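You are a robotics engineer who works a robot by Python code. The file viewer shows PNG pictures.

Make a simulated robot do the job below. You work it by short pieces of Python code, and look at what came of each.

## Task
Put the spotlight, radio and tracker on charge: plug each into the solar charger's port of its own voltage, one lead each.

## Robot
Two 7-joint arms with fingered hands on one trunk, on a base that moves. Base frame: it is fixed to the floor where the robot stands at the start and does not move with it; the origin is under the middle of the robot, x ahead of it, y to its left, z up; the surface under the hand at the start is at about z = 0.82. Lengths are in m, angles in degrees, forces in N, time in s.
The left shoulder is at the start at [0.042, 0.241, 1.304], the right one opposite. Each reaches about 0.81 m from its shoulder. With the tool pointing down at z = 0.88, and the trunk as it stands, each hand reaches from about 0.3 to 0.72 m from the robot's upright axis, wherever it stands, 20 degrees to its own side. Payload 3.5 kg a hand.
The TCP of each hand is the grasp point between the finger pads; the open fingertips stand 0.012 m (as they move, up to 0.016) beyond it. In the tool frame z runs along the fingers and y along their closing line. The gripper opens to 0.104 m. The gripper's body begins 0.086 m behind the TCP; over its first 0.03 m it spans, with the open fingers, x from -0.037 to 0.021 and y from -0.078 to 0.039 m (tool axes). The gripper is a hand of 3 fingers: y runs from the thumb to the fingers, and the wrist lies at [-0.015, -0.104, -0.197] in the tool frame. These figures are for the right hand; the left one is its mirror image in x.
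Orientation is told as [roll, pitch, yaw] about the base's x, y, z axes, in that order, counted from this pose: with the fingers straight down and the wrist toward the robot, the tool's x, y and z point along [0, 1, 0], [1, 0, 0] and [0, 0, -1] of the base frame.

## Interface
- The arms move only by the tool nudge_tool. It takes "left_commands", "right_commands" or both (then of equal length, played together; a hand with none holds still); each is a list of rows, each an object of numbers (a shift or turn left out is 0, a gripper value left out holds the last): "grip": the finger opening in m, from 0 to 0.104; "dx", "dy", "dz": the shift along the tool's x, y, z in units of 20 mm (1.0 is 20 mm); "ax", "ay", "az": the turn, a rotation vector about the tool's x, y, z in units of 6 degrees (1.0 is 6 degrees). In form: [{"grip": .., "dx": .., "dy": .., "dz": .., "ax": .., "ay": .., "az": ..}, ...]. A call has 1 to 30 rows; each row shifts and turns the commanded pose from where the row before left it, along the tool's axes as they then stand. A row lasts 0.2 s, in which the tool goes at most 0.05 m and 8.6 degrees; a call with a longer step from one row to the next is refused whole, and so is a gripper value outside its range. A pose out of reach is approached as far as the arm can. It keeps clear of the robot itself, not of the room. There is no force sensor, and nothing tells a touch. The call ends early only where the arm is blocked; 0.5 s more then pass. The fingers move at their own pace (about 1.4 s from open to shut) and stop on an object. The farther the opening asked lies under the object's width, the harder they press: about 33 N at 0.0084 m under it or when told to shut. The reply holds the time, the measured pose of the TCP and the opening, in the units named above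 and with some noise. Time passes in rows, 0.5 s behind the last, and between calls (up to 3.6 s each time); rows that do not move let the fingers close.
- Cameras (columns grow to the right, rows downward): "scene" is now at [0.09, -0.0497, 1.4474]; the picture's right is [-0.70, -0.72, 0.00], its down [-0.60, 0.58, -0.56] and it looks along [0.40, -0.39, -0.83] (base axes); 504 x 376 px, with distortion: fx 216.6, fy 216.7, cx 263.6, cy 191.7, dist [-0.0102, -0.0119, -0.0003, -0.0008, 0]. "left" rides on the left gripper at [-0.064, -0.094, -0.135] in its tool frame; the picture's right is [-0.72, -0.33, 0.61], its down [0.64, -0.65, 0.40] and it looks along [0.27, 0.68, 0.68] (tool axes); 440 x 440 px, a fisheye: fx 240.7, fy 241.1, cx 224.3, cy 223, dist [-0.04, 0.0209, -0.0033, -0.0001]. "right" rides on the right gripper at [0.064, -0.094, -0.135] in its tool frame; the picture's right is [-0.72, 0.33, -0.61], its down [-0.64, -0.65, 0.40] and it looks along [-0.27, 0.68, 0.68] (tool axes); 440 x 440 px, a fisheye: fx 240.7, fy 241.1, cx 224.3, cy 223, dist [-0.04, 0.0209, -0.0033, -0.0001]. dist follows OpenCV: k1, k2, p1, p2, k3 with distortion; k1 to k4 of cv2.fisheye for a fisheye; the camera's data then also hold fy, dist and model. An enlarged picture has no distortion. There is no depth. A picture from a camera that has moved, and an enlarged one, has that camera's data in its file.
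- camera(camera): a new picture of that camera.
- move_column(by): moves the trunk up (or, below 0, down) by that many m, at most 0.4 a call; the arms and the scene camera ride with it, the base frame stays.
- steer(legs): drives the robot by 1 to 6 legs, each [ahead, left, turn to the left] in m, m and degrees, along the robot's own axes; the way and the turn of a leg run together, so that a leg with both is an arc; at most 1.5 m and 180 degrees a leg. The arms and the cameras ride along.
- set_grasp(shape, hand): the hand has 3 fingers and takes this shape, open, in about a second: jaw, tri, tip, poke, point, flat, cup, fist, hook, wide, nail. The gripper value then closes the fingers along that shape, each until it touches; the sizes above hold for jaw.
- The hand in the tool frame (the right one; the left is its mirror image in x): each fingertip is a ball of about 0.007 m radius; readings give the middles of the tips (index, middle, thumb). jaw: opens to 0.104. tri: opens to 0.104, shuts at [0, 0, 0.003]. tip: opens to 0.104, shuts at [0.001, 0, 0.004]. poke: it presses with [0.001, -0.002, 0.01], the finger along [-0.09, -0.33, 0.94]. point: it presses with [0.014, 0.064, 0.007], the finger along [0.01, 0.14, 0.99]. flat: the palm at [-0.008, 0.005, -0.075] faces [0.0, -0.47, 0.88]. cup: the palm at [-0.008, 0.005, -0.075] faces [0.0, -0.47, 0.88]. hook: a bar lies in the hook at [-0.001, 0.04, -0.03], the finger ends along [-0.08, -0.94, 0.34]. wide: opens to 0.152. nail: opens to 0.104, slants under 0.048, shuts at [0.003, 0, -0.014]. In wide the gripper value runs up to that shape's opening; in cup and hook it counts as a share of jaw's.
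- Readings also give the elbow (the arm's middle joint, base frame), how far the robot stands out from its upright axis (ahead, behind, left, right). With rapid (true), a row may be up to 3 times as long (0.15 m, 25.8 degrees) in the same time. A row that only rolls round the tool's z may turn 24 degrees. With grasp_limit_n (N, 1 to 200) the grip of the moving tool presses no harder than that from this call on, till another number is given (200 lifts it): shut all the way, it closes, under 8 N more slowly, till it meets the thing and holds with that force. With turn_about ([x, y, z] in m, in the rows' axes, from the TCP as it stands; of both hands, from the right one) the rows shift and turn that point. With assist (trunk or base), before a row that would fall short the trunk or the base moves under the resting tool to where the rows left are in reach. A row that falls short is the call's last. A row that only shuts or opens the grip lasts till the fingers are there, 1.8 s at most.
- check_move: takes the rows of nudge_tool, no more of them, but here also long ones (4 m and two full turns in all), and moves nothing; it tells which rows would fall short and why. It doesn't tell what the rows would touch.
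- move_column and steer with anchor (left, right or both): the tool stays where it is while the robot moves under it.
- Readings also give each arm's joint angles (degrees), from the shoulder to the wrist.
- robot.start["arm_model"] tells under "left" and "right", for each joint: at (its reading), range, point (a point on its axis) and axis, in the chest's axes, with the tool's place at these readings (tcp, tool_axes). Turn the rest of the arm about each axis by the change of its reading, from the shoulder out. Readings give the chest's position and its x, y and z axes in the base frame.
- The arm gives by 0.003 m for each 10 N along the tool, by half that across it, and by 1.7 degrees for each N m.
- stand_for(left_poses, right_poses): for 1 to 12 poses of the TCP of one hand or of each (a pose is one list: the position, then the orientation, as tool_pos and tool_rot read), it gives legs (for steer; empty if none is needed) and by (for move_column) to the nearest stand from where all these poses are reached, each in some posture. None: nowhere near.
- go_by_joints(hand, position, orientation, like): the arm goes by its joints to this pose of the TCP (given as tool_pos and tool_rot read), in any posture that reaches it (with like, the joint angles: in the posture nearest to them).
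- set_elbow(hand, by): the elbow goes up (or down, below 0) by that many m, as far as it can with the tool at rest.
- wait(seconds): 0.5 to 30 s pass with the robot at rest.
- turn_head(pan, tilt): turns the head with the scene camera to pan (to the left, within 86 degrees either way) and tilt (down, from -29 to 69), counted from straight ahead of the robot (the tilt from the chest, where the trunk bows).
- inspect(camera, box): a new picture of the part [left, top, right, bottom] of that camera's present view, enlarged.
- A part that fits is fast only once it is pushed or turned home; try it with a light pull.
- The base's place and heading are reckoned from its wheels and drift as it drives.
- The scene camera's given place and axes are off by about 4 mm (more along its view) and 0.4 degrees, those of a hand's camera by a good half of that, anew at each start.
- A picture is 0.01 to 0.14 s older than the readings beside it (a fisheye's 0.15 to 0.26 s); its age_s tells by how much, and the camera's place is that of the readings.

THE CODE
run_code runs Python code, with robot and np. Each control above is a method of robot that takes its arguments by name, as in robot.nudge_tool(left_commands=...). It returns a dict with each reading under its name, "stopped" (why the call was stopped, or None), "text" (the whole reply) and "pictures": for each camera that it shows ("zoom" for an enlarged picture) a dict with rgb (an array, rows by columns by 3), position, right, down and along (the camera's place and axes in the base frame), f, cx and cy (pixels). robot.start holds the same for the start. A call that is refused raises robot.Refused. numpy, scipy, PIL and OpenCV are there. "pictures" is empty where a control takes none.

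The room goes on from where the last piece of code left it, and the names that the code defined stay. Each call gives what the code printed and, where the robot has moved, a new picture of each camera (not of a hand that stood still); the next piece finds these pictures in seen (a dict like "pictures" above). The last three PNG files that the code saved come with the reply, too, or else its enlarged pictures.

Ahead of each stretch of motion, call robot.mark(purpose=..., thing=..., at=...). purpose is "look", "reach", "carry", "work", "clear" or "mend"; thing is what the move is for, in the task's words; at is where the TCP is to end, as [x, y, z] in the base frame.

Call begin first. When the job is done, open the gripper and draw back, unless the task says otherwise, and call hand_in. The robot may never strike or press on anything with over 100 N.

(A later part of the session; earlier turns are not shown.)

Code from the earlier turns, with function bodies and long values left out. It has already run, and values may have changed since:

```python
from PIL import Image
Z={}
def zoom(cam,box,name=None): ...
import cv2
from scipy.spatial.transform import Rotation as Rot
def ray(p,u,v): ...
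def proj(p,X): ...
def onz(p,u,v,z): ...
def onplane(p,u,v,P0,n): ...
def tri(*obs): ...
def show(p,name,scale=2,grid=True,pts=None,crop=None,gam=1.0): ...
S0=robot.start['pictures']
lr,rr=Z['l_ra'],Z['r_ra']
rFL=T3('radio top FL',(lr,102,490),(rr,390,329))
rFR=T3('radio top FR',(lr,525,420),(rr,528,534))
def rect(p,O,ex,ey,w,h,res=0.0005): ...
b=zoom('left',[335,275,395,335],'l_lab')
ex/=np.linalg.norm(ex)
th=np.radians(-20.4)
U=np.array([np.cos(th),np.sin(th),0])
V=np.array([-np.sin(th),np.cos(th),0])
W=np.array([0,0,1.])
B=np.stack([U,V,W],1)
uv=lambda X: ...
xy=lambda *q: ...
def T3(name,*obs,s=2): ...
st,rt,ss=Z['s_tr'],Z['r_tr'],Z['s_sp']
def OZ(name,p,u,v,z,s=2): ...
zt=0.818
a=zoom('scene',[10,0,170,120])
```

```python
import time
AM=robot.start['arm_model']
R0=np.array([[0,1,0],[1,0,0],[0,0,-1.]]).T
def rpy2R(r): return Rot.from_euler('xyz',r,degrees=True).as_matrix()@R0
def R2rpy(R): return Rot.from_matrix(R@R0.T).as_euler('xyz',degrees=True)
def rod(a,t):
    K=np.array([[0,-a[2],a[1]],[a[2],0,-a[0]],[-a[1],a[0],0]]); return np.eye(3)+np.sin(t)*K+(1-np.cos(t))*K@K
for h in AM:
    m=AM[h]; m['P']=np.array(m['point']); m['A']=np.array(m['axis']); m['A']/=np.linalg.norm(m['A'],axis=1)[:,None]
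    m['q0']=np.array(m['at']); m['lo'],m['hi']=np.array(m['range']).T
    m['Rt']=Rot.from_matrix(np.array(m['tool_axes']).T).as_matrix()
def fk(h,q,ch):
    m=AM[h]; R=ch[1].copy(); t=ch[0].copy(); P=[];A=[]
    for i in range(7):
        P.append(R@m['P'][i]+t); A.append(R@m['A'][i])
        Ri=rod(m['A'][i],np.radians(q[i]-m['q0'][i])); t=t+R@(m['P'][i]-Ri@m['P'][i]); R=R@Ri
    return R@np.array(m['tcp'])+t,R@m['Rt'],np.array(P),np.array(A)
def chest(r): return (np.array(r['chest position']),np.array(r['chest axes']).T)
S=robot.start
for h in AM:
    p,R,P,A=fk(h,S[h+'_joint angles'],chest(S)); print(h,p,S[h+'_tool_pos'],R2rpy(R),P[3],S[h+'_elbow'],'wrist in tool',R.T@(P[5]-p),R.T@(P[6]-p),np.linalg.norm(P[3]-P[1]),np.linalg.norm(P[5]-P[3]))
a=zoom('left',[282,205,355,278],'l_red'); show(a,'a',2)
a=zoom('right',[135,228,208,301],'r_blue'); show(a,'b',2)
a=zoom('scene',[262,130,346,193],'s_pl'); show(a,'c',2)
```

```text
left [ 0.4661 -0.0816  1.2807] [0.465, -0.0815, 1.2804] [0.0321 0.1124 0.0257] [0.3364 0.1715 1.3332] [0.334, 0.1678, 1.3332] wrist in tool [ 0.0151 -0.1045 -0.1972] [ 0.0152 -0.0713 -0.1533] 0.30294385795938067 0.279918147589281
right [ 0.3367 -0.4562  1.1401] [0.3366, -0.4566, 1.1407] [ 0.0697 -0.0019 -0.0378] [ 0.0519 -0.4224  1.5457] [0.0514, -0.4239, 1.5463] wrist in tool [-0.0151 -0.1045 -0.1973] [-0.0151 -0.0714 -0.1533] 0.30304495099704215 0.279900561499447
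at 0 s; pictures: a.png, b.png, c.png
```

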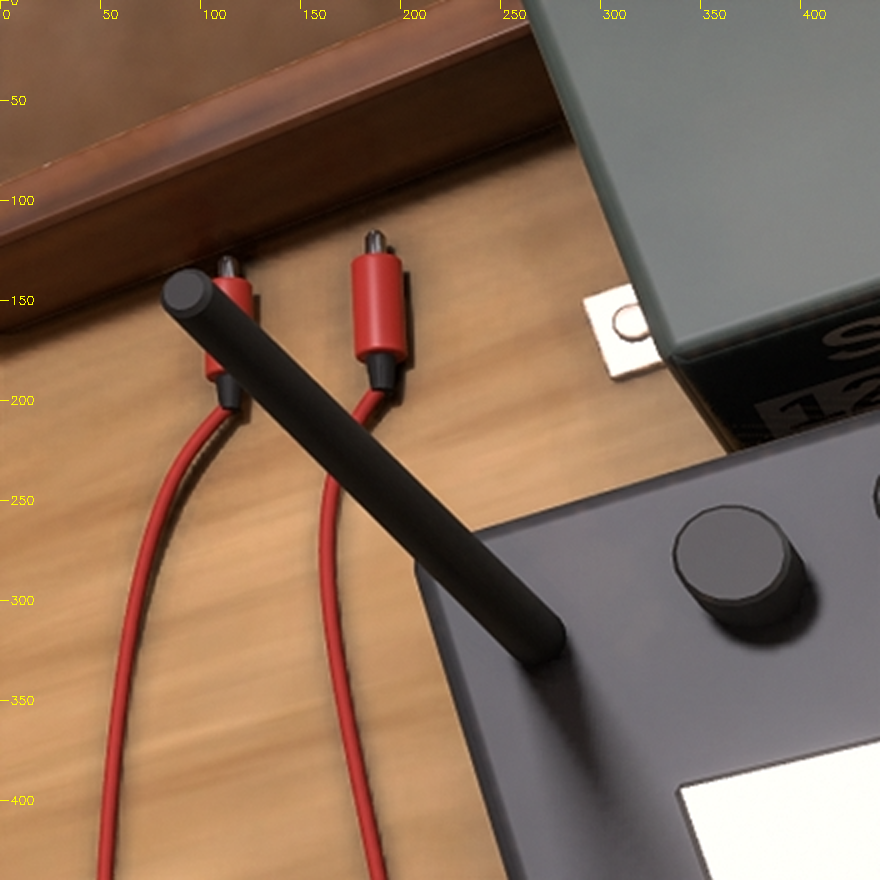

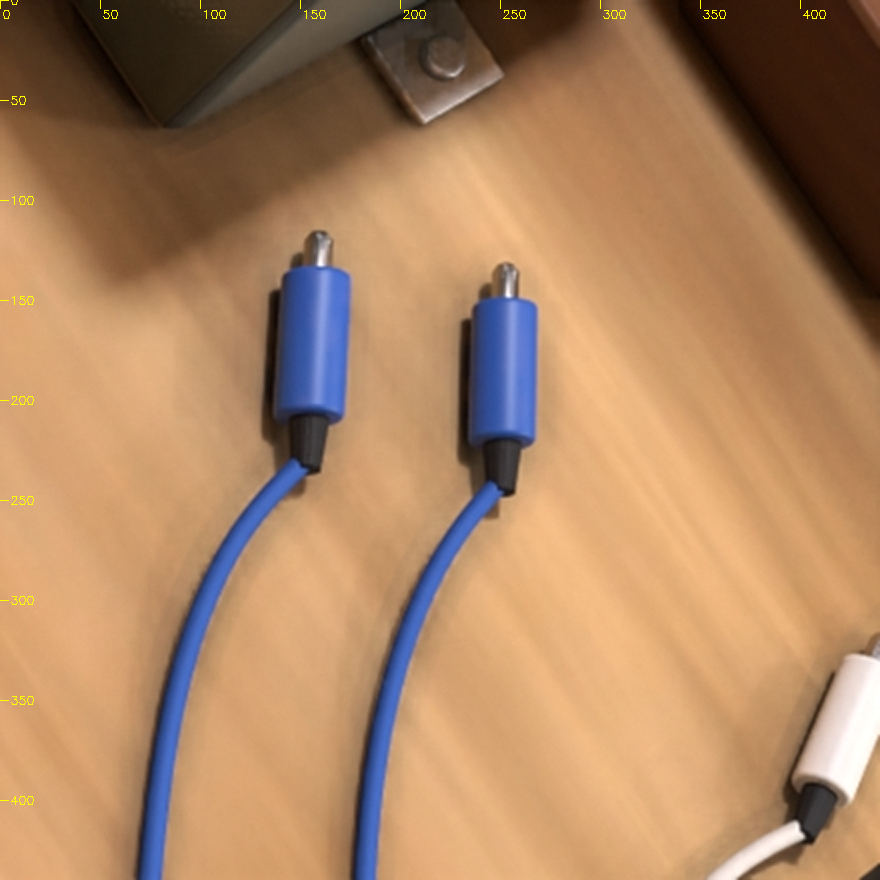

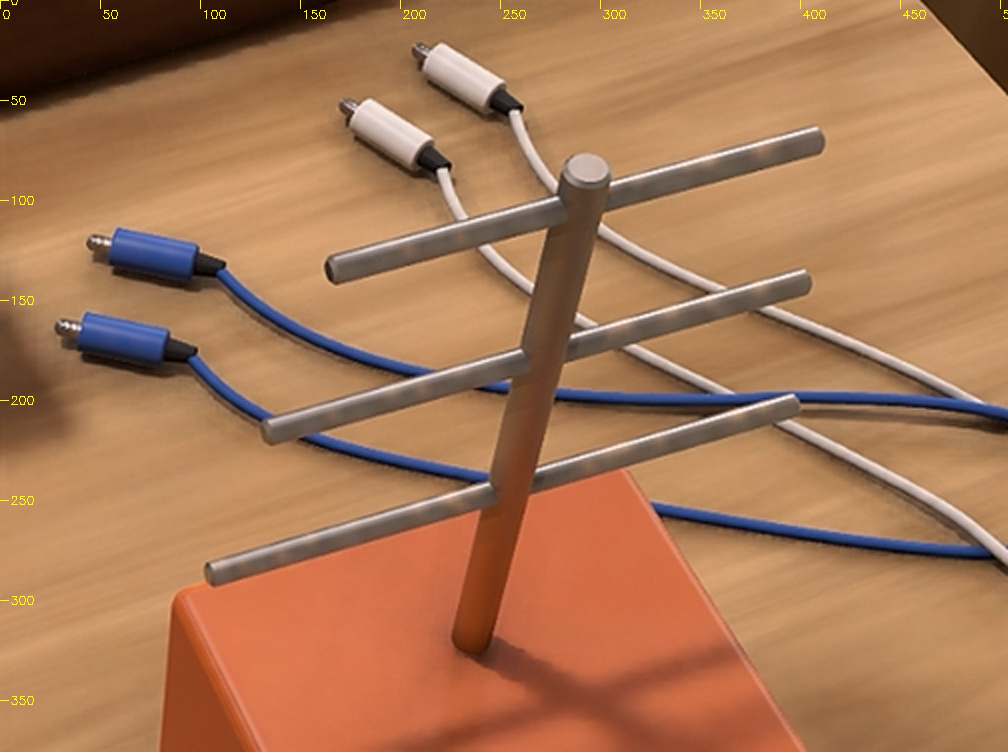

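```python
rb,sp,lrd=Z['r_blue'],Z['s_pl'],Z['l_red']
T3('b1 tip',(rb,319,232),(sp,55,326)); T3('b1 tail',(rb,308,468),(sp,194,352))
T3('b2 tip',(rb,506,264),(sp,87,241)); T3('b2 tail',(rb,501,490),(sp,225,267))
T3('w1 tail',(rb,808,834),(sp,446,167))
zc=.825
q=[OZ('b1 '+n,rb,*p,zc) for n,p in dict(tip=(319,232),front=(318,272),back=(309,417),tail=(308,468),L=(277,345),R=(348,348)).items()]
print([np.linalg.norm(q[i]-q[i+1]) for i in (0,1,2,4)])
q=[OZ('r2 '+n,lrd,*p,zc) for n,p in dict(tip=(375,231),front=(376,257),back=(382,357),tail=(383,390),L=(353,308),R=(405,305)).items()]
print([np.linalg.norm(q[i]-q[i+1]) for i in (0,1,2,4)])
q=[OZ('r1 '+n,lrd,*p,zc) for n,p in dict(tip=(228,257),front=(228,281),back=(230,376),tail=(231,408)).items()]
T3('r1 tip',(lrd,228,257),(Z['r_ch'],319,152)); T3('r1 tail',(lrd,231,408),(Z['r_ch'],224,133))
OZ('rail foot',lrd,400,190,.818);OZ('rail foot',lrd,20,328,.818)
T3('aerial foot',(lrd,541,645),(Z['r_ch'],54,73))
X,e=tri((lrd,93,145),(S0['scene'],150.5,133),(S0['right'],108.5,33)); print('aerial top',uv(X),e)
T3('knob L',(lrd,729,552),(Z['r_ch'],116,128))
# lamp head as a cone along u
def circ(c,r,ax=0,n=36):
    t=np.linspace(0,2*np.pi,n,endpoint=False); o=np.zeros((n,3)); i,j=[k for k in range(3) if k!=ax]; o[:,i]=r*np.cos(t); o[:,j]=r*np.sin(t); return (o+c)@B.T
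pts=np.vstack([circ(np.array([.30,.054,1.0]),.06),circ(np.array([.42,.054,1.0]),.04)])
show(ss,'a',2,pts=pts); show(Z['l_sp'],'b',2,pts=pts); show(Z['r_a'],'c',2,pts=pts)
```

```text
b1 tip uvz [ 0.6289 -0.2567  0.8236] [3.0606 3.0606]
b1 tail uvz [ 0.6002 -0.2932  0.8232] [2.6695 2.6695]
b2 tip uvz [ 0.6594 -0.282   0.824 ] [3.2631 3.2631]
b2 tail uvz [ 0.6293 -0.3183  0.8248] [3.2414 3.2414]
w1 tail uvz [ 0.6475 -0.4123  0.8171] [3.5225 3.5225]
b1 tip [ 0.6313 -0.2554  0.825 ]
b1 front [ 0.6263 -0.2619  0.825 ]
b1 back [ 0.6078 -0.2841  0.825 ]
b1 tail [ 0.6019 -0.2919  0.825 ]
b1 L [ 0.6106 -0.2695  0.825 ]
b1 R [ 0.6225 -0.2773  0.825 ]
[np.float64(0.008209193266628955), np.float64(0.02891925145940615), np.float64(0.009766009974449317), np.float64(0.014204873078725158)]
r2 tip [0.7313 0.1    0.825 ]
r2 front [0.7236 0.1019 0.825 ]
r2 back [0.6947 0.1084 0.825 ]
r2 tail [0.6854 0.1107 0.825 ]
r2 L [0.7114 0.1117 0.825 ]
r2 R [0.7069 0.0987 0.825 ]
[np.float64(0.007890679421933484), np.float64(0.029694214454003293), np.float64(0.009506464938029853), np.float64(0.013728475541905531)]
r1 tip [0.7403 0.14   0.825 ]
r1 front [0.733  0.1418 0.825 ]
r1 back [0.7046 0.1485 0.825 ]
r1 tail [0.6952 0.1505 0.825 ]
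r1 tip uvz [0.7419 0.1408 0.822 ] [0.0683 0.0683]
r1 tail uvz [0.6964 0.1513 0.8225] [0.1313 0.1313]
rail foot [0.7446 0.0917 0.818 ]
rail foot [0.7473 0.207  0.818 ]
aerial foot uvz [0.5719 0.0761 0.9263] [0.3895 0.3895]
aerial top [0.5705 0.0724 1.1063] [0.0047 0.0052 0.0015]
knob L uvz [0.5717 0.0364 0.943 ] [1.2809 1.2809]
at 0 s; pictures: a.png, b.png, c.png
```

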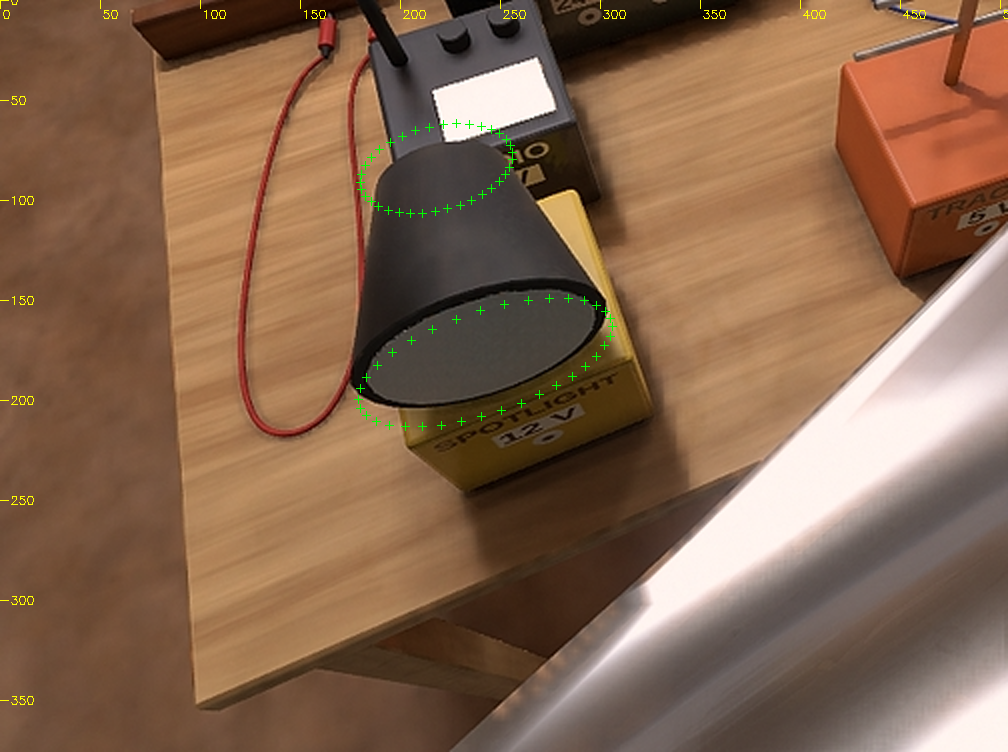

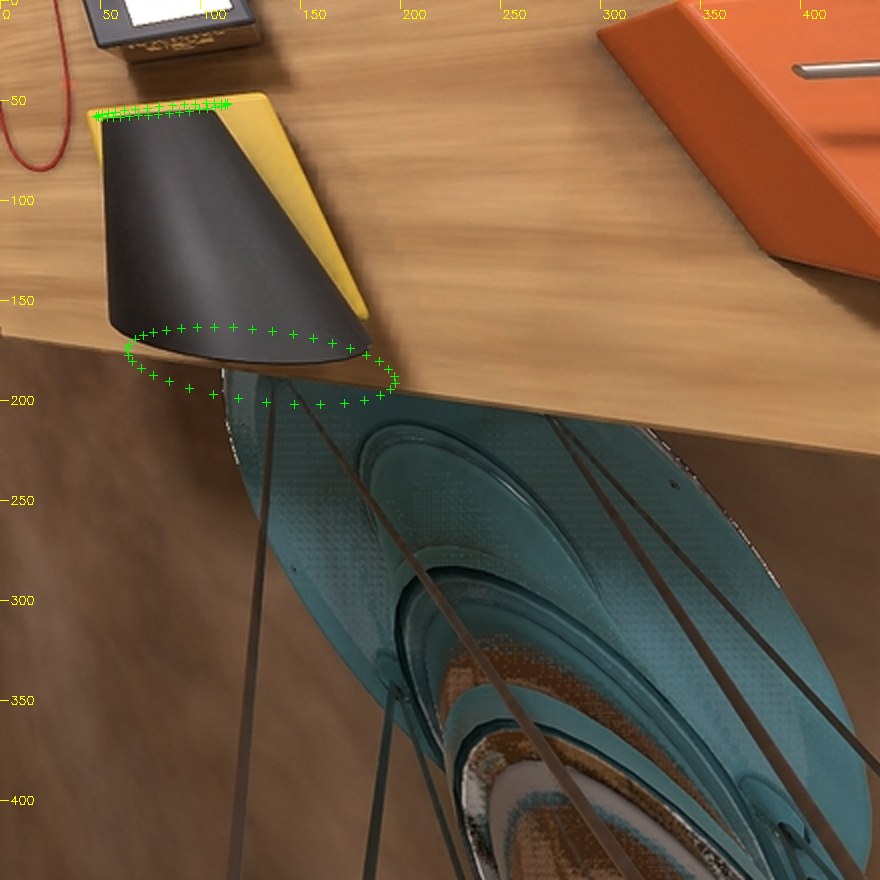

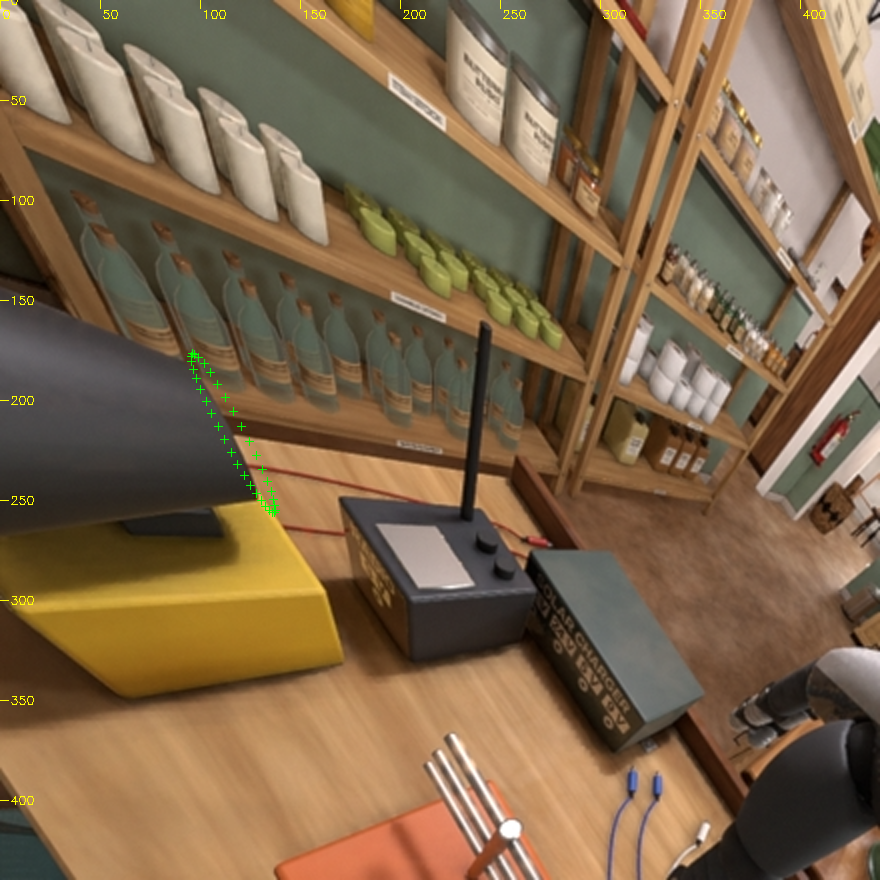

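```python
def dirv(a): a=np.radians(a); return np.cos(a)*U+np.sin(a)*V
def plugR(h,ang,tilt=12,roll=0):
    d=dirv(ang); t=np.radians(tilt)
    z=-np.cos(t)*W+np.sin(t)*d; x=np.cos(t)*d+np.sin(t)*W
    if h=='right': x=-x
    return rod(d,np.radians(roll))@np.stack([x,np.cross(z,x),z],1)
def pose6(p,R): return [float(v) for v in list(p)+list(R2rpy(R))]
P_r2=(xy(.706,.105,.828),plugR('left',-13)); P_r1=(xy(.716,.146,.828),plugR('left',-13))
P_9=(xy(.60,-.189,.86),plugR('left',0)); P_ra=(xy(.455,.18,.86),plugR('left',0))
for n,ps in dict(r2=[P_r2],r12=[P_r1,P_r2],all=[P_r1,P_r2,P_9,P_ra]).items():
    print(n,robot.stand_for(left_poses=[pose6(*p) for p in ps])['text'])
print(robot.stand_for(left_poses=[pose6(*p) for p in [P_r1,P_r2,P_9,P_ra]],right_poses=[pose6(xy(.53,.036,.89),plugR('right',0,0)),pose6(xy(.53,.18,.89),plugR('right',0,0))])['text'])
a=zoom('left',[300,330,440,440]); show(a,'a',2,gam=.8)
show(S0['scene'],'b',2,gam=.8)
```

```text
r2 legs: [[0.075, 0.0, 0.0], [0.0, 0.0, -60.0]]
by: -0.1
r12 legs: [[0.075, 0.0, 0.0], [0.0, 0.0, -60.0]]
by: -0.2
all legs: [[0.075, -0.075, 0.0], [0.0, 0.0, -60.0]]
by: -0.1
legs: None
by: None
at 0 s; pictures: scene, a.png, b.png
```

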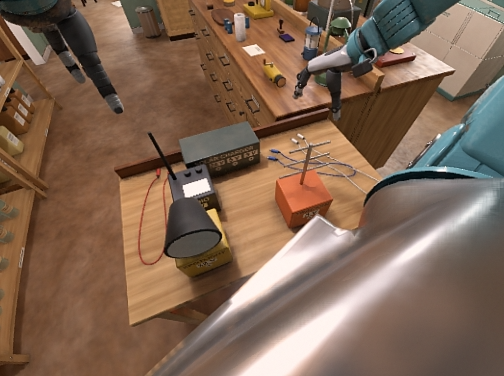

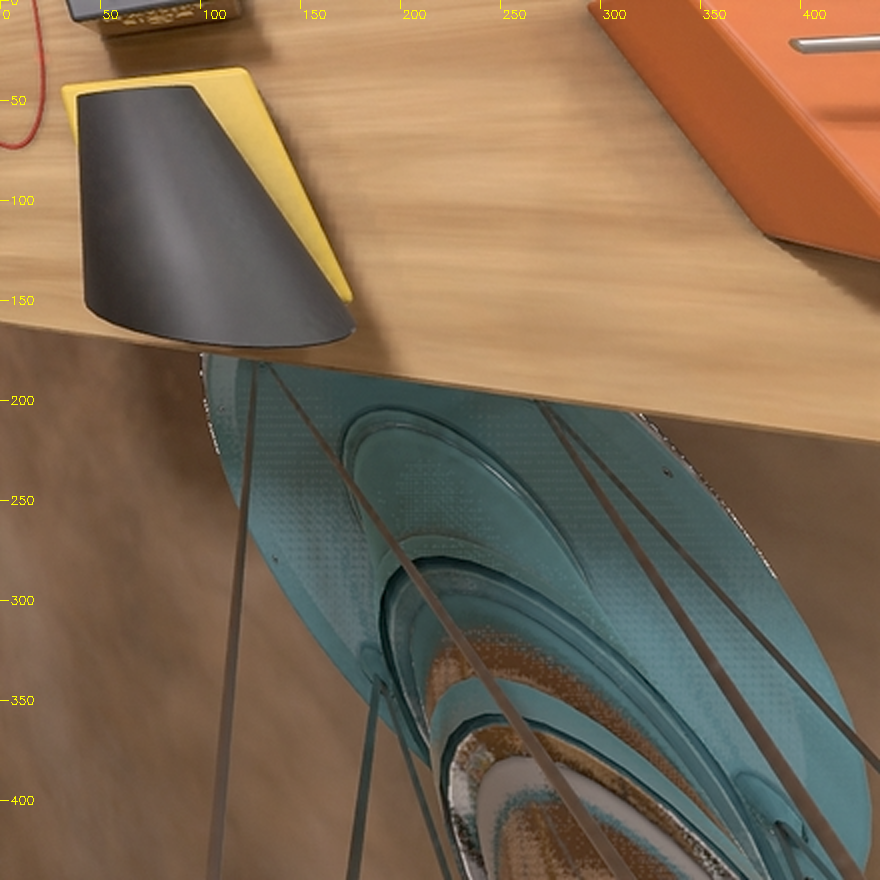

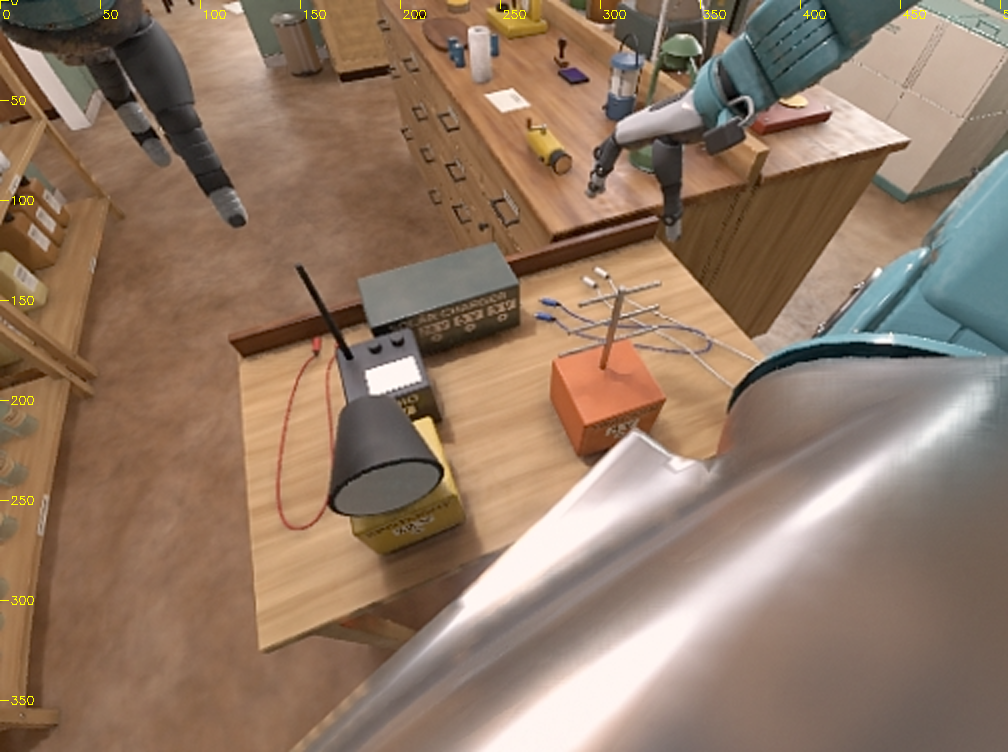

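```python
def chest_at(u,v,hd,dz,pitch=3.55):
    Rz=rod(W,np.radians(hd)+th); Rc=Rz@rod(np.array([0,1.,0]),np.radians(pitch))
    return (xy(u,v,0)+Rz@np.array([0.0211,0,1.3052+dz]),Rc)
def ik(h,p,R,ch,q0,it=60,null=None):
    m=AM[h]; q=np.array(q0,float)
    for k in range(it):
        pp,RR,P,A=fk(h,q,ch); e=np.r_[p-pp,0.3*Rot.from_matrix(R@RR.T).as_rotvec()]
        if np.linalg.norm(e)<2e-5 and (null is None or k>it-10): break
        J=np.vstack([np.cross(A,pp-P).T,0.3*A.T]); Ji=J.T@np.linalg.inv(J@J.T+1e-4*np.eye(6))
        dq=Ji@e
        if null is not None and k<it-12: dq=dq+(np.eye(7)-Ji@J)@null(q)
        s=np.abs(dq).max(); dq*=min(1,0.35/max(s,1e-9))
        q=np.clip(q+np.degrees(dq),m['lo'],m['hi'])
    return q,np.linalg.norm(e)
def hand_spheres(h,w=0.014):
    g=(w-0.014)/2
    s=[(.006,.014+g,.005,.0075),(.008,.025+g*.85,-.015,.009),(.010,.036+g*.55,-.035,.010),(.012,.036+g*.15,-.058,.012),
       (-.011,.014+g,.005,.0075),(-.013,.025+g*.85,-.015,.009),(-.015,.036+g*.55,-.035,.010),(-.016,.036+g*.15,-.058,.012),
       (0,-.014-g,.004,.0075),(0,-.022-g*.8,-.02,.010),(0,-.028-g*.55,-.045,.013),(0,-.026-g*.25,-.075,.018),
       (-.003,.012,-.082,.025),(-.005,-.02,-.108,.028),(-.015,-.062,-.141,.042),(-.015,-.104,-.197,.052),(.066,-.098,-.14,.02),(.072,-.115,-.16,.02)]
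    s=np.array(s)
    if h=='left': s[:,0]*=-1
    return s
OBS={}
def box(c,hs,a=0): return ('b',np.array(c,float),np.array(hs,float),np.radians(a))
def cap(a,b,r,r2=None): return ('c',np.array(a,float),np.array(b,float),r,r if r2 is None else r2)
def set_radio(u,v,a):
    c,s=np.cos(np.radians(a)),np.sin(np.radians(a)); L=lambda x,y,z:(u+c*x-s*y,v+s*x+c*y,z)
    OBS['radio']=box((u,v,.873),(.06,.06,.055),a); OBS['aerial']=cap(L(.037,.04,.93),L(.037,.04,1.105),.005)
    OBS['knobs']=cap(L(.037,0,.935),L(.037,-.034,.935),.012)
set_radio(.535,.036,0)
OBS.update(table=box((.51,-.167,.80),(.26,.447,.018)),rail=box((.757,-.167,.835),(.011,.447,.022)),charger=box((.679,-.0965,.873),(.06,.128,.055)),
 spot=box((.365,.054,.873),(.061,.064,.055)),lamp=('cone',.308,.415,.054,1.0,.061,.038),trk=box((.385,-.266,.873),(.061,.064,.055),-3.5),
 yagi=box((.403,-.268,1.01),(.006,.075,.082),-3.5))
def sdf(o,X):
    if o[0]=='b':
        d=X-o[1]; c,s=np.cos(o[3]),np.sin(o[3]); d=np.stack([c*d[:,0]+s*d[:,1],-s*d[:,0]+c*d[:,1],d[:,2]],1); q=np.abs(d)-o[2]
        return np.linalg.norm(np.maximum(q,0),axis=1)+np.minimum(q.max(1),0)
    if o[0]=='c':
        ab=o[2]-o[1]; t=np.clip((X-o[1])@ab/(ab@ab),0,1); return np.linalg.norm(X-o[1]-t[:,None]*ab,axis=1)-o[3]
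    _,u0,u1,v,z,r0,r1=o; uu=np.clip(X[:,0],u0,u1); rr=np.hypot(X[:,1]-v,X[:,2]-z)-(r0+(r1-r0)*(uu-u0)/(u1-u0)); du=np.abs(X[:,0]-uu)
    return np.where(du>0,np.hypot(du,np.maximum(rr,0)),rr)
def clear_pts(X,r,skip=()):
    best=(9,None,None)
    for n,o in OBS.items():
        if n in skip: continue
        d=sdf(o,uv(X))-r; i=int(d.argmin())
        if d[i]<best[0]: best=(round(float(d[i]),4),n,i)
    return best
def hand_clear(h,p,R,w=.014,skip=()):
    s=hand_spheres(h,w); return clear_pts(p+s[:,:3]@R.T,s[:,3],skip)
def arm_pts(P):
    t=np.linspace(0,1,8)[:,None]
    return np.vstack([P[5]+t*(P[3]-P[5]),P[3]+t*(P[1]-P[3])]),np.r_[np.linspace(.05,.06,8),[.062]*8]
def arm_clear(h,q,ch):
    return clear_pts(*arm_pts(fk(h,q,ch)[2]))
def margin(h,q): return np.minimum(q-AM[h]['lo'],AM[h]['hi']-q)
def postures(h,p,R,ch,n=25,seed=0):
    rng=np.random.default_rng(seed); m=AM[h]; out=[]
    for i in range(n):
        q0=m['lo']+(m['hi']-m['lo'])*(.15+.7*rng.random(7))
        q,e=ik(h,p,R,ch,q0,40)
        if e<1e-3: out.append(q)
    return out
def report(h,p,R,ch,n=25):
    qs=postures(h,p,R,ch,n); qs.sort(key=lambda q:fk(h,q,ch)[2][3][2])
    for q in qs: print('  ',q.round(0),'m',margin(h,q).min().round(0),'elb',uv(fk(h,q,ch)[2][3]).round(2),arm_clear(h,q,ch))
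ch=chest_at(.06,.02,-38,-.1)
for n,P in dict(r1=P_r1,r2=P_r2,p9=P_9).items():
    print(n,hand_clear('left',*P,.026,skip=('table',))); report('left',*P,ch,14)
```

```text
r1 (0.0155, 'rail', 4)
   [  25.   33.   29.   69. -125.   98.   83.] m 17.0 elb [0.44 0.25 0.98] (0.0743, 'lamp', 11)
   [  39.   18.   54.   69. -160.  112.   65.] m 3.0 elb [0.45 0.17 0.99] (0.0156, 'lamp', 9)
   [ 17.  54.  -0.  69.  88. -76. -90.] m 39.0 elb [0.45 0.33 1.04] (0.1103, 'lamp', 13)
   [  60.   10.   83.   69.  -22. -111. -140.] m 4.0 elb [0.48 0.1  1.04] (-0.0028, 'lamp', 9)
   [ 37.  73. -50.  69. -58.  55.  84.] m 60.0 elb [0.47 0.36 1.12] (0.12, 'rail', 0)
   [ 39.  73. -53.  69. 123. -54. -97.] m 41.0 elb [0.47 0.36 1.12] (0.1201, 'rail', 0)
   [ 100.   71. -141.   69.  -14.   42.   61.] m 6.0 elb [0.51 0.33 1.19] (0.1201, 'rail', 0)
   [ 103.   69. -146.   69.  -10.   42.   59.] m 1.0 elb [0.51 0.33 1.2 ] (0.1201, 'rail', 0)
r2 (0.0235, 'charger', 6)
   [  24.   30.   24.   74. -125.   96.   88.] m 19.0 elb [0.43 0.24 0.97] (0.0645, 'lamp', 11)
   [  40.   12.   53.   74. -162.  111.   68.] m 2.0 elb [0.44 0.14 0.98] (-0.0108, 'lamp', 9)
   [ 19.  52.  -5.  74.  86. -73. -84.] m 42.0 elb [0.45 0.32 1.03] (0.1074, 'lamp', 13)
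   [  60.    3.   82.   74.  -22. -110. -138.] m 5.0 elb [0.47 0.06 1.04] (-0.0226, 'lamp', 9)
   [ 25.  64. -27.  74. -77.  60.  95.] m 55.0 elb [0.46 0.35 1.08] (0.1212, 'lamp', 13)
   [ 38.  70. -50.  74. 115. -52. -88.] m 49.0 elb [0.48 0.35 1.11] (0.1223, 'rail', 0)
   [ 103.   67. -144.   74.  -13.   36.   65.] m 3.0 elb [0.51 0.31 1.2 ] (0.1222, 'rail', 0)
   [ 103.   67. -145.   74.  -13.   36.   64.] m 2.0 elb [0.51 0.31 1.2 ] (0.1222, 'rail', 0)
p9 (-0.0003, 'charger', 4)
   [  32.   -6.    6.   89. -164.   87.  123.] m 0.0 elb [0.35 0.06 0.95] (-0.0929, 'lamp', 9)
   [ 41.  27. -35.  89.  45. -68. -24.] m 47.0 elb [0.46 0.17 1.  ] (0.0042, 'aerial', 4)
   [  43.   29.  -39.   89. -133.   66.  158.] m 14.0 elb [0.47 0.17 1.01] (-0.0014, 'aerial', 4)
   [ 43.  29. -40.  89.  47. -65. -22.] m 50.0 elb [0.47 0.17 1.01] (-0.0022, 'aerial', 4)
   [ 46.  32. -45.  89.  50. -63. -19.] m 52.0 elb [0.48 0.18 1.02] (-0.0082, 'aerial', 4)
   [ 78.  42. -95.  89.  64. -38.   2.] m 52.0 elb [0.54 0.18 1.14] (-0.0388, 'aerial', 4)
at 0 s; pictures: none, as the robot has not moved
```

```python
a=zoom('scene',[135,275,235,350],'s_leg'); show(a,'a',2,gam=.6)
lsp=Z['l_sp']
def az_dist(p,u,v,s=2):
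    o,d=ray(p,(u+.5)/s-.5,(v+.5)/s-.5); dh=d[:2]/np.linalg.norm(d[:2]); n=np.array([-dh[1],dh[0]]); return round(float((np.array([.002,.001])-o[:2])@n),3)
print('base',az_dist(lsp,222,400),az_dist(lsp,870,800),'sleeve',az_dist(lsp,360,480),az_dist(lsp,397,640),az_dist(lsp,440,760),az_dist(lsp,465,810))
for z in (.15,.2,.25):
    print(z,[np.hypot(*onz(lsp,u/2,v/2,z)[:2]).round(3) for u,v in [(222,400),(292,580),(650,430),(780,590),(870,800)]])
b=zoom('left',[255,330,400,440],'l_leg'); show(b,'b',2,gam=.7)
```

```text
base 0.22 -0.144 sleeve 0.085 0.083 0.073 0.066
0.15 [np.float64(0.243), np.float64(0.259), np.float64(0.236), np.float64(0.244), np.float64(0.264)]
0.2 [np.float64(0.237), np.float64(0.241), np.float64(0.233), np.float64(0.233), np.float64(0.245)]
0.25 [np.float64(0.231), np.float64(0.224), np.float64(0.231), np.float64(0.224), np.float64(0.226)]
at 0 s; pictures: a.png, b.png
```

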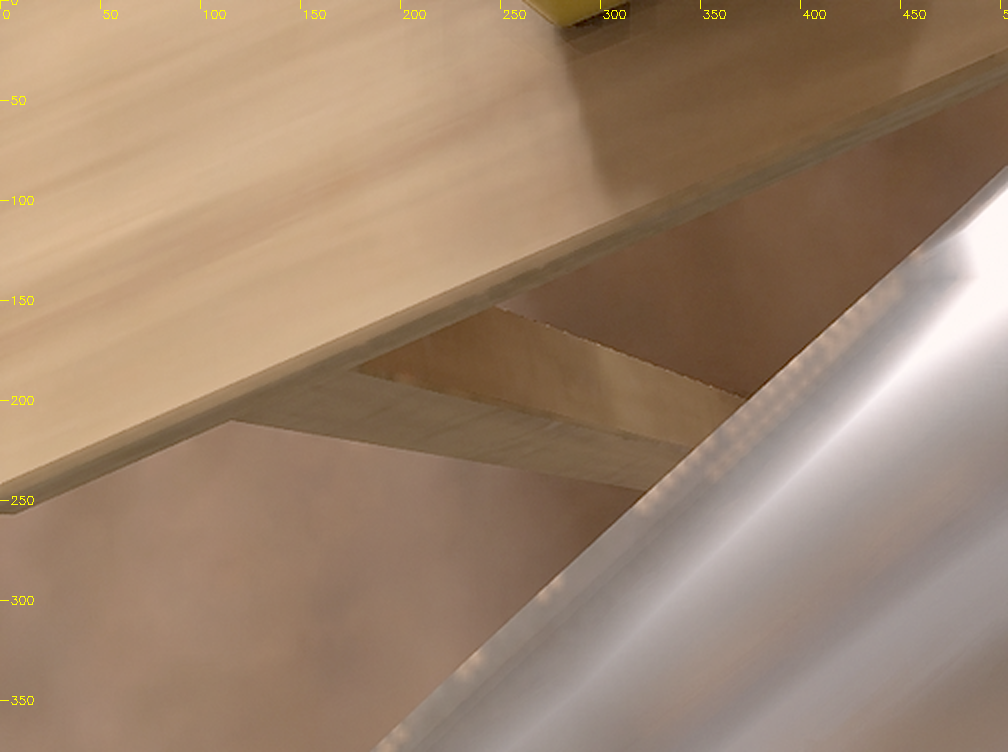

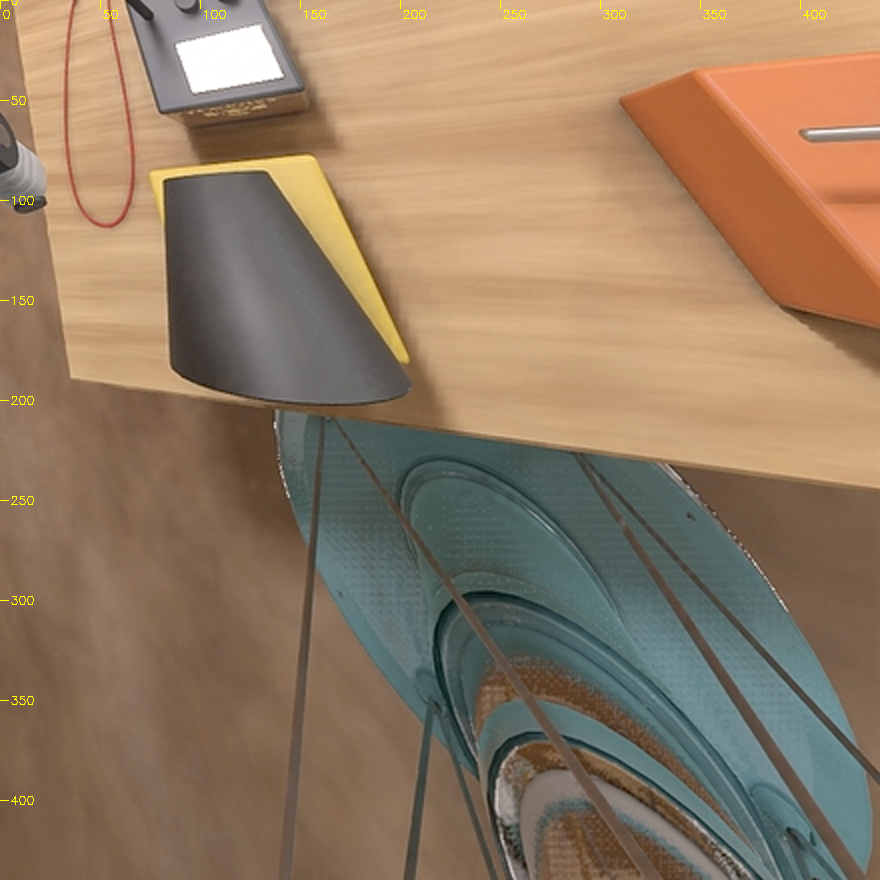

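```python
p=Z['s_leg']
for z in (.8,.75,.7,.65,.6): print(z,[uv(onz(p,u/2,v/2,z))[:2].round(3) for u,v in [(230,420),(358,370),(495,305)]])
def radio_pt(u,v,a,x,y,z): return xy(u,v,0)+dirv(a)*x+dirv(a+90)*y+W*z
def radio_grasp(u,v,a): return radio_pt(u,v,a,-.008,0,.907),plugR('right',a,0)
def port_pose(h,port,a,back=0,tilt=12,roll=0): return port-dirv(a)*(.0215+back),plugR(h,a,tilt,roll)
def best(h,p,R,ch,seed,zpref=None,n=1):
    # follow the self-motion from a seed and list what is free
    out=[]; q,e=ik(h,p,R,ch,seed,60)
    if e>1e-3: return None
    return q
def sweep(h,p,R,ch,seed,steps=40):
    q0,e=ik(h,p,R,ch,seed,80)
    if e>1e-3: return []
    out=[q0]
    for sg in (1,-1):
        q=q0.copy(); prev=None
        for i in range(steps):
            pp,RR,P,A=fk(h,q,ch); J=np.vstack([np.cross(A,pp-P).T,A.T]); n=np.linalg.svd(J)[2][-1]
            if prev is None: n=n*sg
            elif n@prev<0: n=-n
            prev=n; q,e=ik(h,p,R,ch,q+8*n,15)
            if e>1e-3 or margin(h,q).min()<1: break
            out.append(q.copy())
    out.sort(key=lambda q:fk(h,q,ch)[2][3][2]); return out
def rep(name,h,P,ch,seed,w=.014,skip=('table',),k=5):
    qs=sweep(h,*P,ch,seed); print(name,'hand',hand_clear(h,*P,w,skip))
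    for q in qs[::max(1,len(qs)//k)]: print('    ',q.round(0),'m',margin(h,q).min().round(0),'elb',uv(fk(h,q,ch)[2][3]).round(2),arm_clear(h,q,ch))
sL=[37,73,-50,69,-58,55,84]; sL2=[39,73,-53,69,123,-54,-97]
ch=chest_at(.06,.07,-25,-.08)
rep('r1','left',P_r1,ch,sL2); rep('r2','left',P_r2,ch,sL2)
I1=(.545,.14,-35); set_radio(*I1)
rep('rport','left',port_pose('left',radio_pt(*I1,-.06,0,.859),I1[2],.02),ch,sL2)
for n,g in dict(g0=(.535,.036,0),g1=I1,g2=(.536,.079,22)).items():
    set_radio(*g); P=radio_grasp(*g); print(n,hand_clear('right',*P,.12,skip=('radio',))); report('right',*P,ch,10)
set_radio(.535,.036,0)
```

```text
0.8 [array([0.249, 0.225]), array([0.247, 0.192]), array([0.247, 0.155])]
0.75 [array([0.26 , 0.244]), array([0.258, 0.208]), array([0.259, 0.168])]
0.7 [array([0.271, 0.262]), array([0.269, 0.224]), array([0.27 , 0.181])]
0.65 [array([0.283, 0.281]), array([0.28, 0.24]), array([0.281, 0.194])]
0.6 [array([0.294, 0.299]), array([0.292, 0.256]), array([0.292, 0.207])]
r1 hand (0.0142, 'rail', 4)
     [  47.   16.   18.   48.   37.  -91. -104.] m 24.0 elb [0.43 0.26 1.03] (0.1095, 'lamp', 8)
     [  53.    6.   43.   48.   10.  -96. -115.] m 19.0 elb [0.44 0.22 1.05] (0.0703, 'lamp', 8)
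     [  62.   -0.   69.   48.  -16.  -95. -127.] m 20.0 elb [0.45 0.18 1.07] (0.0545, 'lamp', 8)
     [ 62.  44. -70.  48. 114. -59. -96.] m 46.0 elb [0.47 0.35 1.11] (0.1201, 'rail', 0)
     [  81.    1.  116.   48.  -62.  -82. -143.] m 24.0 elb [0.48 0.17 1.15] (0.0623, 'aerial', 5)
     [  90.    8.  142.   48.  -88.  -70. -147.] m 5.0 elb [0.49 0.2  1.18] (0.0814, 'aerial', 5)
r2 hand (0.0242, 'rail', 4)
     [  46.   11.   16.   52.   36.  -90. -100.] m 25.0 elb [0.43 0.24 1.03] (0.0878, 'lamp', 8)
     [  52.    1.   41.   52.   10.  -95. -112.] m 20.0 elb [0.43 0.19 1.04] (0.0439, 'lamp', 8)
     [ 52.  36. -43.  52.  88. -66. -87.] m 49.0 elb [0.45 0.33 1.07] (0.1222, 'aerial', 2)
     [ 63.  41. -72.  52. 111. -55. -89.] m 50.0 elb [0.47 0.34 1.11] (0.1223, 'rail', 0)
     [  77.   42. -105.   52.  140.  -45.  -98.] m 24.0 elb [0.49 0.33 1.15] (0.1223, 'rail', 0)
     [  91.    2.  141.   52.  -84.  -68. -146.] m 6.0 elb [0.48 0.17 1.19] (0.0515, 'aerial', 4)
rport hand (0.0222, 'radio', 4)
     [  -1.   21.   18.  118.   67. -112.  -91.] m 3.0 elb [0.25 0.37 0.94] (0.0957, 'table', 8)
     [ -7.  49.   2. 118.  84. -83. -83.] m 26.0 elb [0.29 0.48 1.02] (0.1007, 'radio', 0)
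     [  3.  73. -23. 118.  98. -56. -84.] m 26.0 elb [0.34 0.52 1.12] (0.1007, 'radio', 0)
     [ 31.  81. -58. 118. 105. -46. -86.] m 26.0 elb [0.37 0.52 1.17] (0.1007, 'radio', 0)
     [ 63.  82. -93. 118. 110. -41. -89.] m 26.0 elb [0.38 0.51 1.19] (0.1007, 'radio', 0)
     [  95.   80. -128.  118.  115.  -36.  -92.] m 19.0 elb [0.39 0.51 1.21] (0.1007, 'radio', 0)
g0 (0.0123, 'aerial', 7)
   [ 65. -21. -52.  38.  71. -80. -70.] m 2.0 elb [ 0.28 -0.16  1.11] (0.021, 'yagi', 4)
   [ 67. -19. -58.  38.  77. -78. -70.] m 4.0 elb [ 0.28 -0.16  1.12] (0.0183, 'yagi', 4)
g1 (0.0121, 'lamp', 16)
g2 (0.0123, 'aerial', 7)
at 0 s; pictures: none, as the robot has not moved
```

```python
ims=[]
for c in ('right','left','scene'):
    im=rect(S0[c],[1.2,1.2,0],[0,-1,0],[-1,0,0],2.4,2.4,.006).copy(); cv2.circle(im,(200,200),40,(0,255,0),1); cv2.circle(im,(200,200),100,(255,0,0),1); ims.append(im)
Image.fromarray(np.hstack(ims)).save('a.png')
r=robot.check_move(left_commands=[{'dz':2,'az':3}]); print(r.keys(),r['text'])
r=robot.check_move(left_commands=[{'dy':30,'dz':10}]); print(r['text'])
```

```text
dict_keys(['stopped', 'text', 'every row is in reach', 'left fingertips at the last pose, as now bent (base frame)', 'pictures']) every row is in reach
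left fingertips at the last pose, as now bent (base frame): [[0.519, -0.106, 1.238], [0.525, -0.09, 1.237], [0.409, -0.064, 1.239]]
left hand would fall short: row 1 (row 1: joint 2 at its end (1 is at the shoulder); short by 0.462 m and 0.0 degrees; no clear posture reaches the last pose from here; it does with the base 0.6 m ahead and 0.0 to the left; with assist the robot looks for a place from which the rows are in reach)
left fingertips at the last pose, as now bent (base frame): [[1.123, -0.088, 1.077], [1.124, -0.071, 1.076], [1.006, -0.082, 1.078]]
at 0 s; pictures: scene, a.png
```

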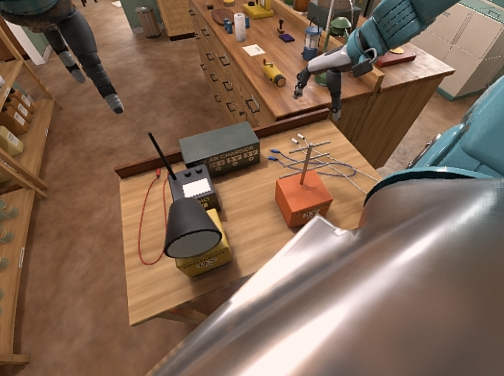

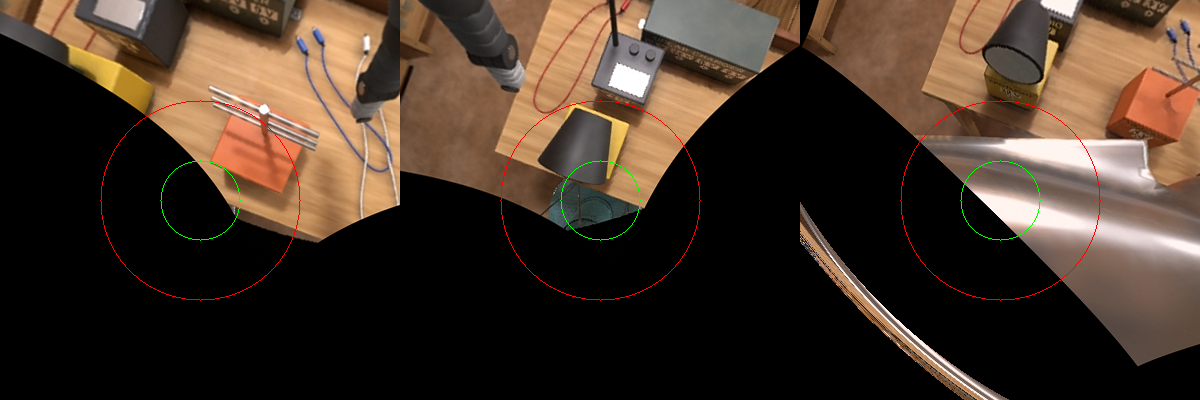

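```python
a=zoom('right',[0,250,190,440],'r_floor'); show(a,'a',2,gam=.8)
b=zoom('right',[60,300,330,440],'r_floor2'); show(b,'b',2,gam=.8)
for st_ in [(.07,0,-30,0),(.07,0,-35,0),(.07,-.03,-35,-.04)]:
    ch=chest_at(*st_); print(st_,uv(fk('left',sL2,ch)[2][1]))
    rep('r1','left',P_r1,ch,sL2,k=3)
    for roll in (0,25):
        rep('9V roll%d'%roll,'left',port_pose('left',xy(.618,-.189,.858),0,0,12,roll),ch,[78,42,-95,89,64,-38,2],k=4)
```

```text
(0.07, 0, -30, 0) [0.2258 0.1877 1.304 ]
r1 hand (0.0142, 'rail', 4)
     [  39.   25.   29.   38.   40.  -85. -119.] m 30.0 elb [0.45 0.22 1.1 ] (0.0958, 'lamp', 8)
     [  50.   15.   69.   38.   -4.  -90. -134.] m 25.0 elb [0.46 0.17 1.12] (0.0619, 'aerial', 5)
     [  64.   14.  105.   38.  -42.  -85. -147.] m 25.0 elb [0.49 0.15 1.15] (0.0471, 'aerial', 5)
     [  64.   50. -106.   38.  161.  -51. -126.] m 3.0 elb [0.49 0.28 1.19] (0.1201, 'rail', 0)
9V roll0 hand (0.0032, 'charger', 4)
     [ 30.  -4.  -6.  71.  23. -67. -60.] m 19.0 elb [0.35 0.09 1.05] (-0.0579, 'lamp', 8)
     [ 37.  14. -37.  71.  42. -55. -39.] m 37.0 elb [0.41 0.15 1.07] (-0.0043, 'lamp', 5)
     [  69.   26. -100.   71.   66.  -26.   -7.] m 47.0 elb [0.5  0.15 1.18] (-0.008, 'aerial', 4)
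     [  90.   15. -141.   71.   45.   -4.   47.] m 6.0 elb [0.51 0.09 1.26] (0.0352, 'aerial', 4)
9V roll25 hand (0.0032, 'charger', 4)
     [ 44. -10. -14.  50.   3. -76. -49.] m 13.0 elb [0.38 0.03 1.1 ] (-0.0054, 'lamp', 8)
     [ 44. -20.   8.  50. -16. -75. -60.] m 3.0 elb [ 0.35 -0.    1.11] (0.0056, 'lamp', 8)
     [ 60.   7. -68.  50.  49. -65. -25.] m 30.0 elb [0.45 0.07 1.14] (0.0502, 'aerial', 6)
     [  76.    8. -107.   50.   80.  -49.  -16.] m 31.0 elb [0.48 0.06 1.2 ] (0.0612, 'aerial', 6)
     [  88.   -1. -143.   50.  117.  -33.  -20.] m 4.0 elb [0.47 0.02 1.25] (0.0986, 'yagi', 1)
(0.07, 0, -35, 0) [0.2416 0.1735 1.304 ]
r1 hand (0.0142, 'rail', 4)
     [  32.   25.   37.   47.   39.  -90. -118.] m 25.0 elb [0.44 0.21 1.08] (0.0784, 'lamp', 8)
     [  25.   42.   -3.   47.   81.  -73. -109.] m 42.0 elb [0.45 0.28 1.11] (0.1201, 'rail', 0)
     [  65.   17.  114.   47.  -48.  -87. -153.] m 19.0 elb [0.5  0.13 1.16] (0.0237, 'aerial', 6)
9V roll0 hand (0.0032, 'charger', 4)
     [ 25.  -2.  -1.  78.  22. -69. -60.] m 21.0 elb [0.35 0.08 1.03] (-0.0691, 'lamp', 8)
     [ 29. -20.  23.  78.   6. -74. -79.] m 3.0 elb [0.31 0.01 1.06] (-0.0551, 'lamp', 8)
     [ 57.  34. -81.  78.  56. -34.  -9.] m 57.0 elb [0.5  0.17 1.15] (-0.0174, 'aerial', 4)
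     [  86.   27. -130.   78.   46.  -11.   36.] m 17.0 elb [0.53 0.11 1.25] (0.0183, 'aerial', 4)
     [  92.   21. -145.   78.   -2.   -7.   96.] m 2.0 elb [0.53 0.08 1.27] (0.0416, 'aerial', 3)
9V roll25 hand (0.0032, 'charger', 4)
     [ 39.  -7. -10.  60.   2. -81. -49.] m 16.0 elb [0.38 0.03 1.08] (-0.0261, 'lamp', 8)
     [ 39. -18.  10.  60. -16. -79. -61.] m 5.0 elb [ 0.35 -0.01  1.09] (-0.0087, 'lamp', 8)
     [ 53.  14. -57.  60.  41. -71. -24.] m 37.0 elb [0.46 0.08 1.12] (0.0352, 'lamp', 8)
     [ 71.  18. -97.  60.  68. -55. -11.] m 41.0 elb [0.5  0.07 1.19] (0.0359, 'aerial', 6)
     [  88.   10. -135.   60.   99.  -35.   -8.] m 12.0 elb [0.5  0.03 1.26] (0.0918, 'aerial', 5)
(0.07, -0.03, -35, -0.04) [0.2416 0.1435 1.264 ]
r1 hand (0.0142, 'rail', 4)
     [  30.   28.   40.   55.   40.  -98. -116.] m 17.0 elb [0.44 0.19 1.04] (0.0493, 'lamp', 8)
     [  50.   16.   79.   55.  -10. -104. -139.] m 11.0 elb [0.48 0.11 1.07] (0.0209, 'aerial', 5)
     [  30.   63.  -41.   55.  118.  -60. -109.] m 46.0 elb [0.46 0.31 1.14] (0.1201, 'rail', 0)
     [  67.   68. -107.   55.  159.  -49. -124.] m 5.0 elb [0.5  0.29 1.19] (0.1201, 'rail', 0)
9V roll0 hand (0.0032, 'charger', 4)
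     [ 23.  -1.   1.  90.  23. -79. -59.] m 22.0 elb [0.34 0.07 0.99] (-0.0988, 'lamp', 8)
     [ 27. -20.  23.  90.   6. -85. -79.] m 3.0 elb [ 0.3  -0.01  1.01] (-0.0546, 'lamp', 8)
     [ 55.  42. -74.  90.  55. -41.  -9.] m 54.0 elb [0.51 0.18 1.12] (-0.0208, 'aerial', 4)
     [  90.   37. -127.   90.   50.  -16.   28.] m 20.0 elb [0.54 0.13 1.23] (0.0046, 'aerial', 4)
9V roll25 hand (0.0032, 'charger', 4)
     [ 36.  -4.  -9.  75.   3. -92. -51.] m 19.0 elb [0.38 0.02 1.02] (-0.0643, 'lamp', 8)
     [ 40.   8. -28.  75.  21. -89. -37.] m 26.0 elb [0.42 0.06 1.04] (-0.0556, 'lamp', 8)
     [ 56.  24. -63.  75.  48. -75. -17.] m 40.0 elb [0.49 0.09 1.1 ] (0.0103, 'aerial', 6)
     [  82.   26. -108.   75.   74.  -53.   -3.] m 39.0 elb [0.53 0.07 1.2 ] (0.0303, 'aerial', 6)
at 0 s; pictures: a.png, b.png
```

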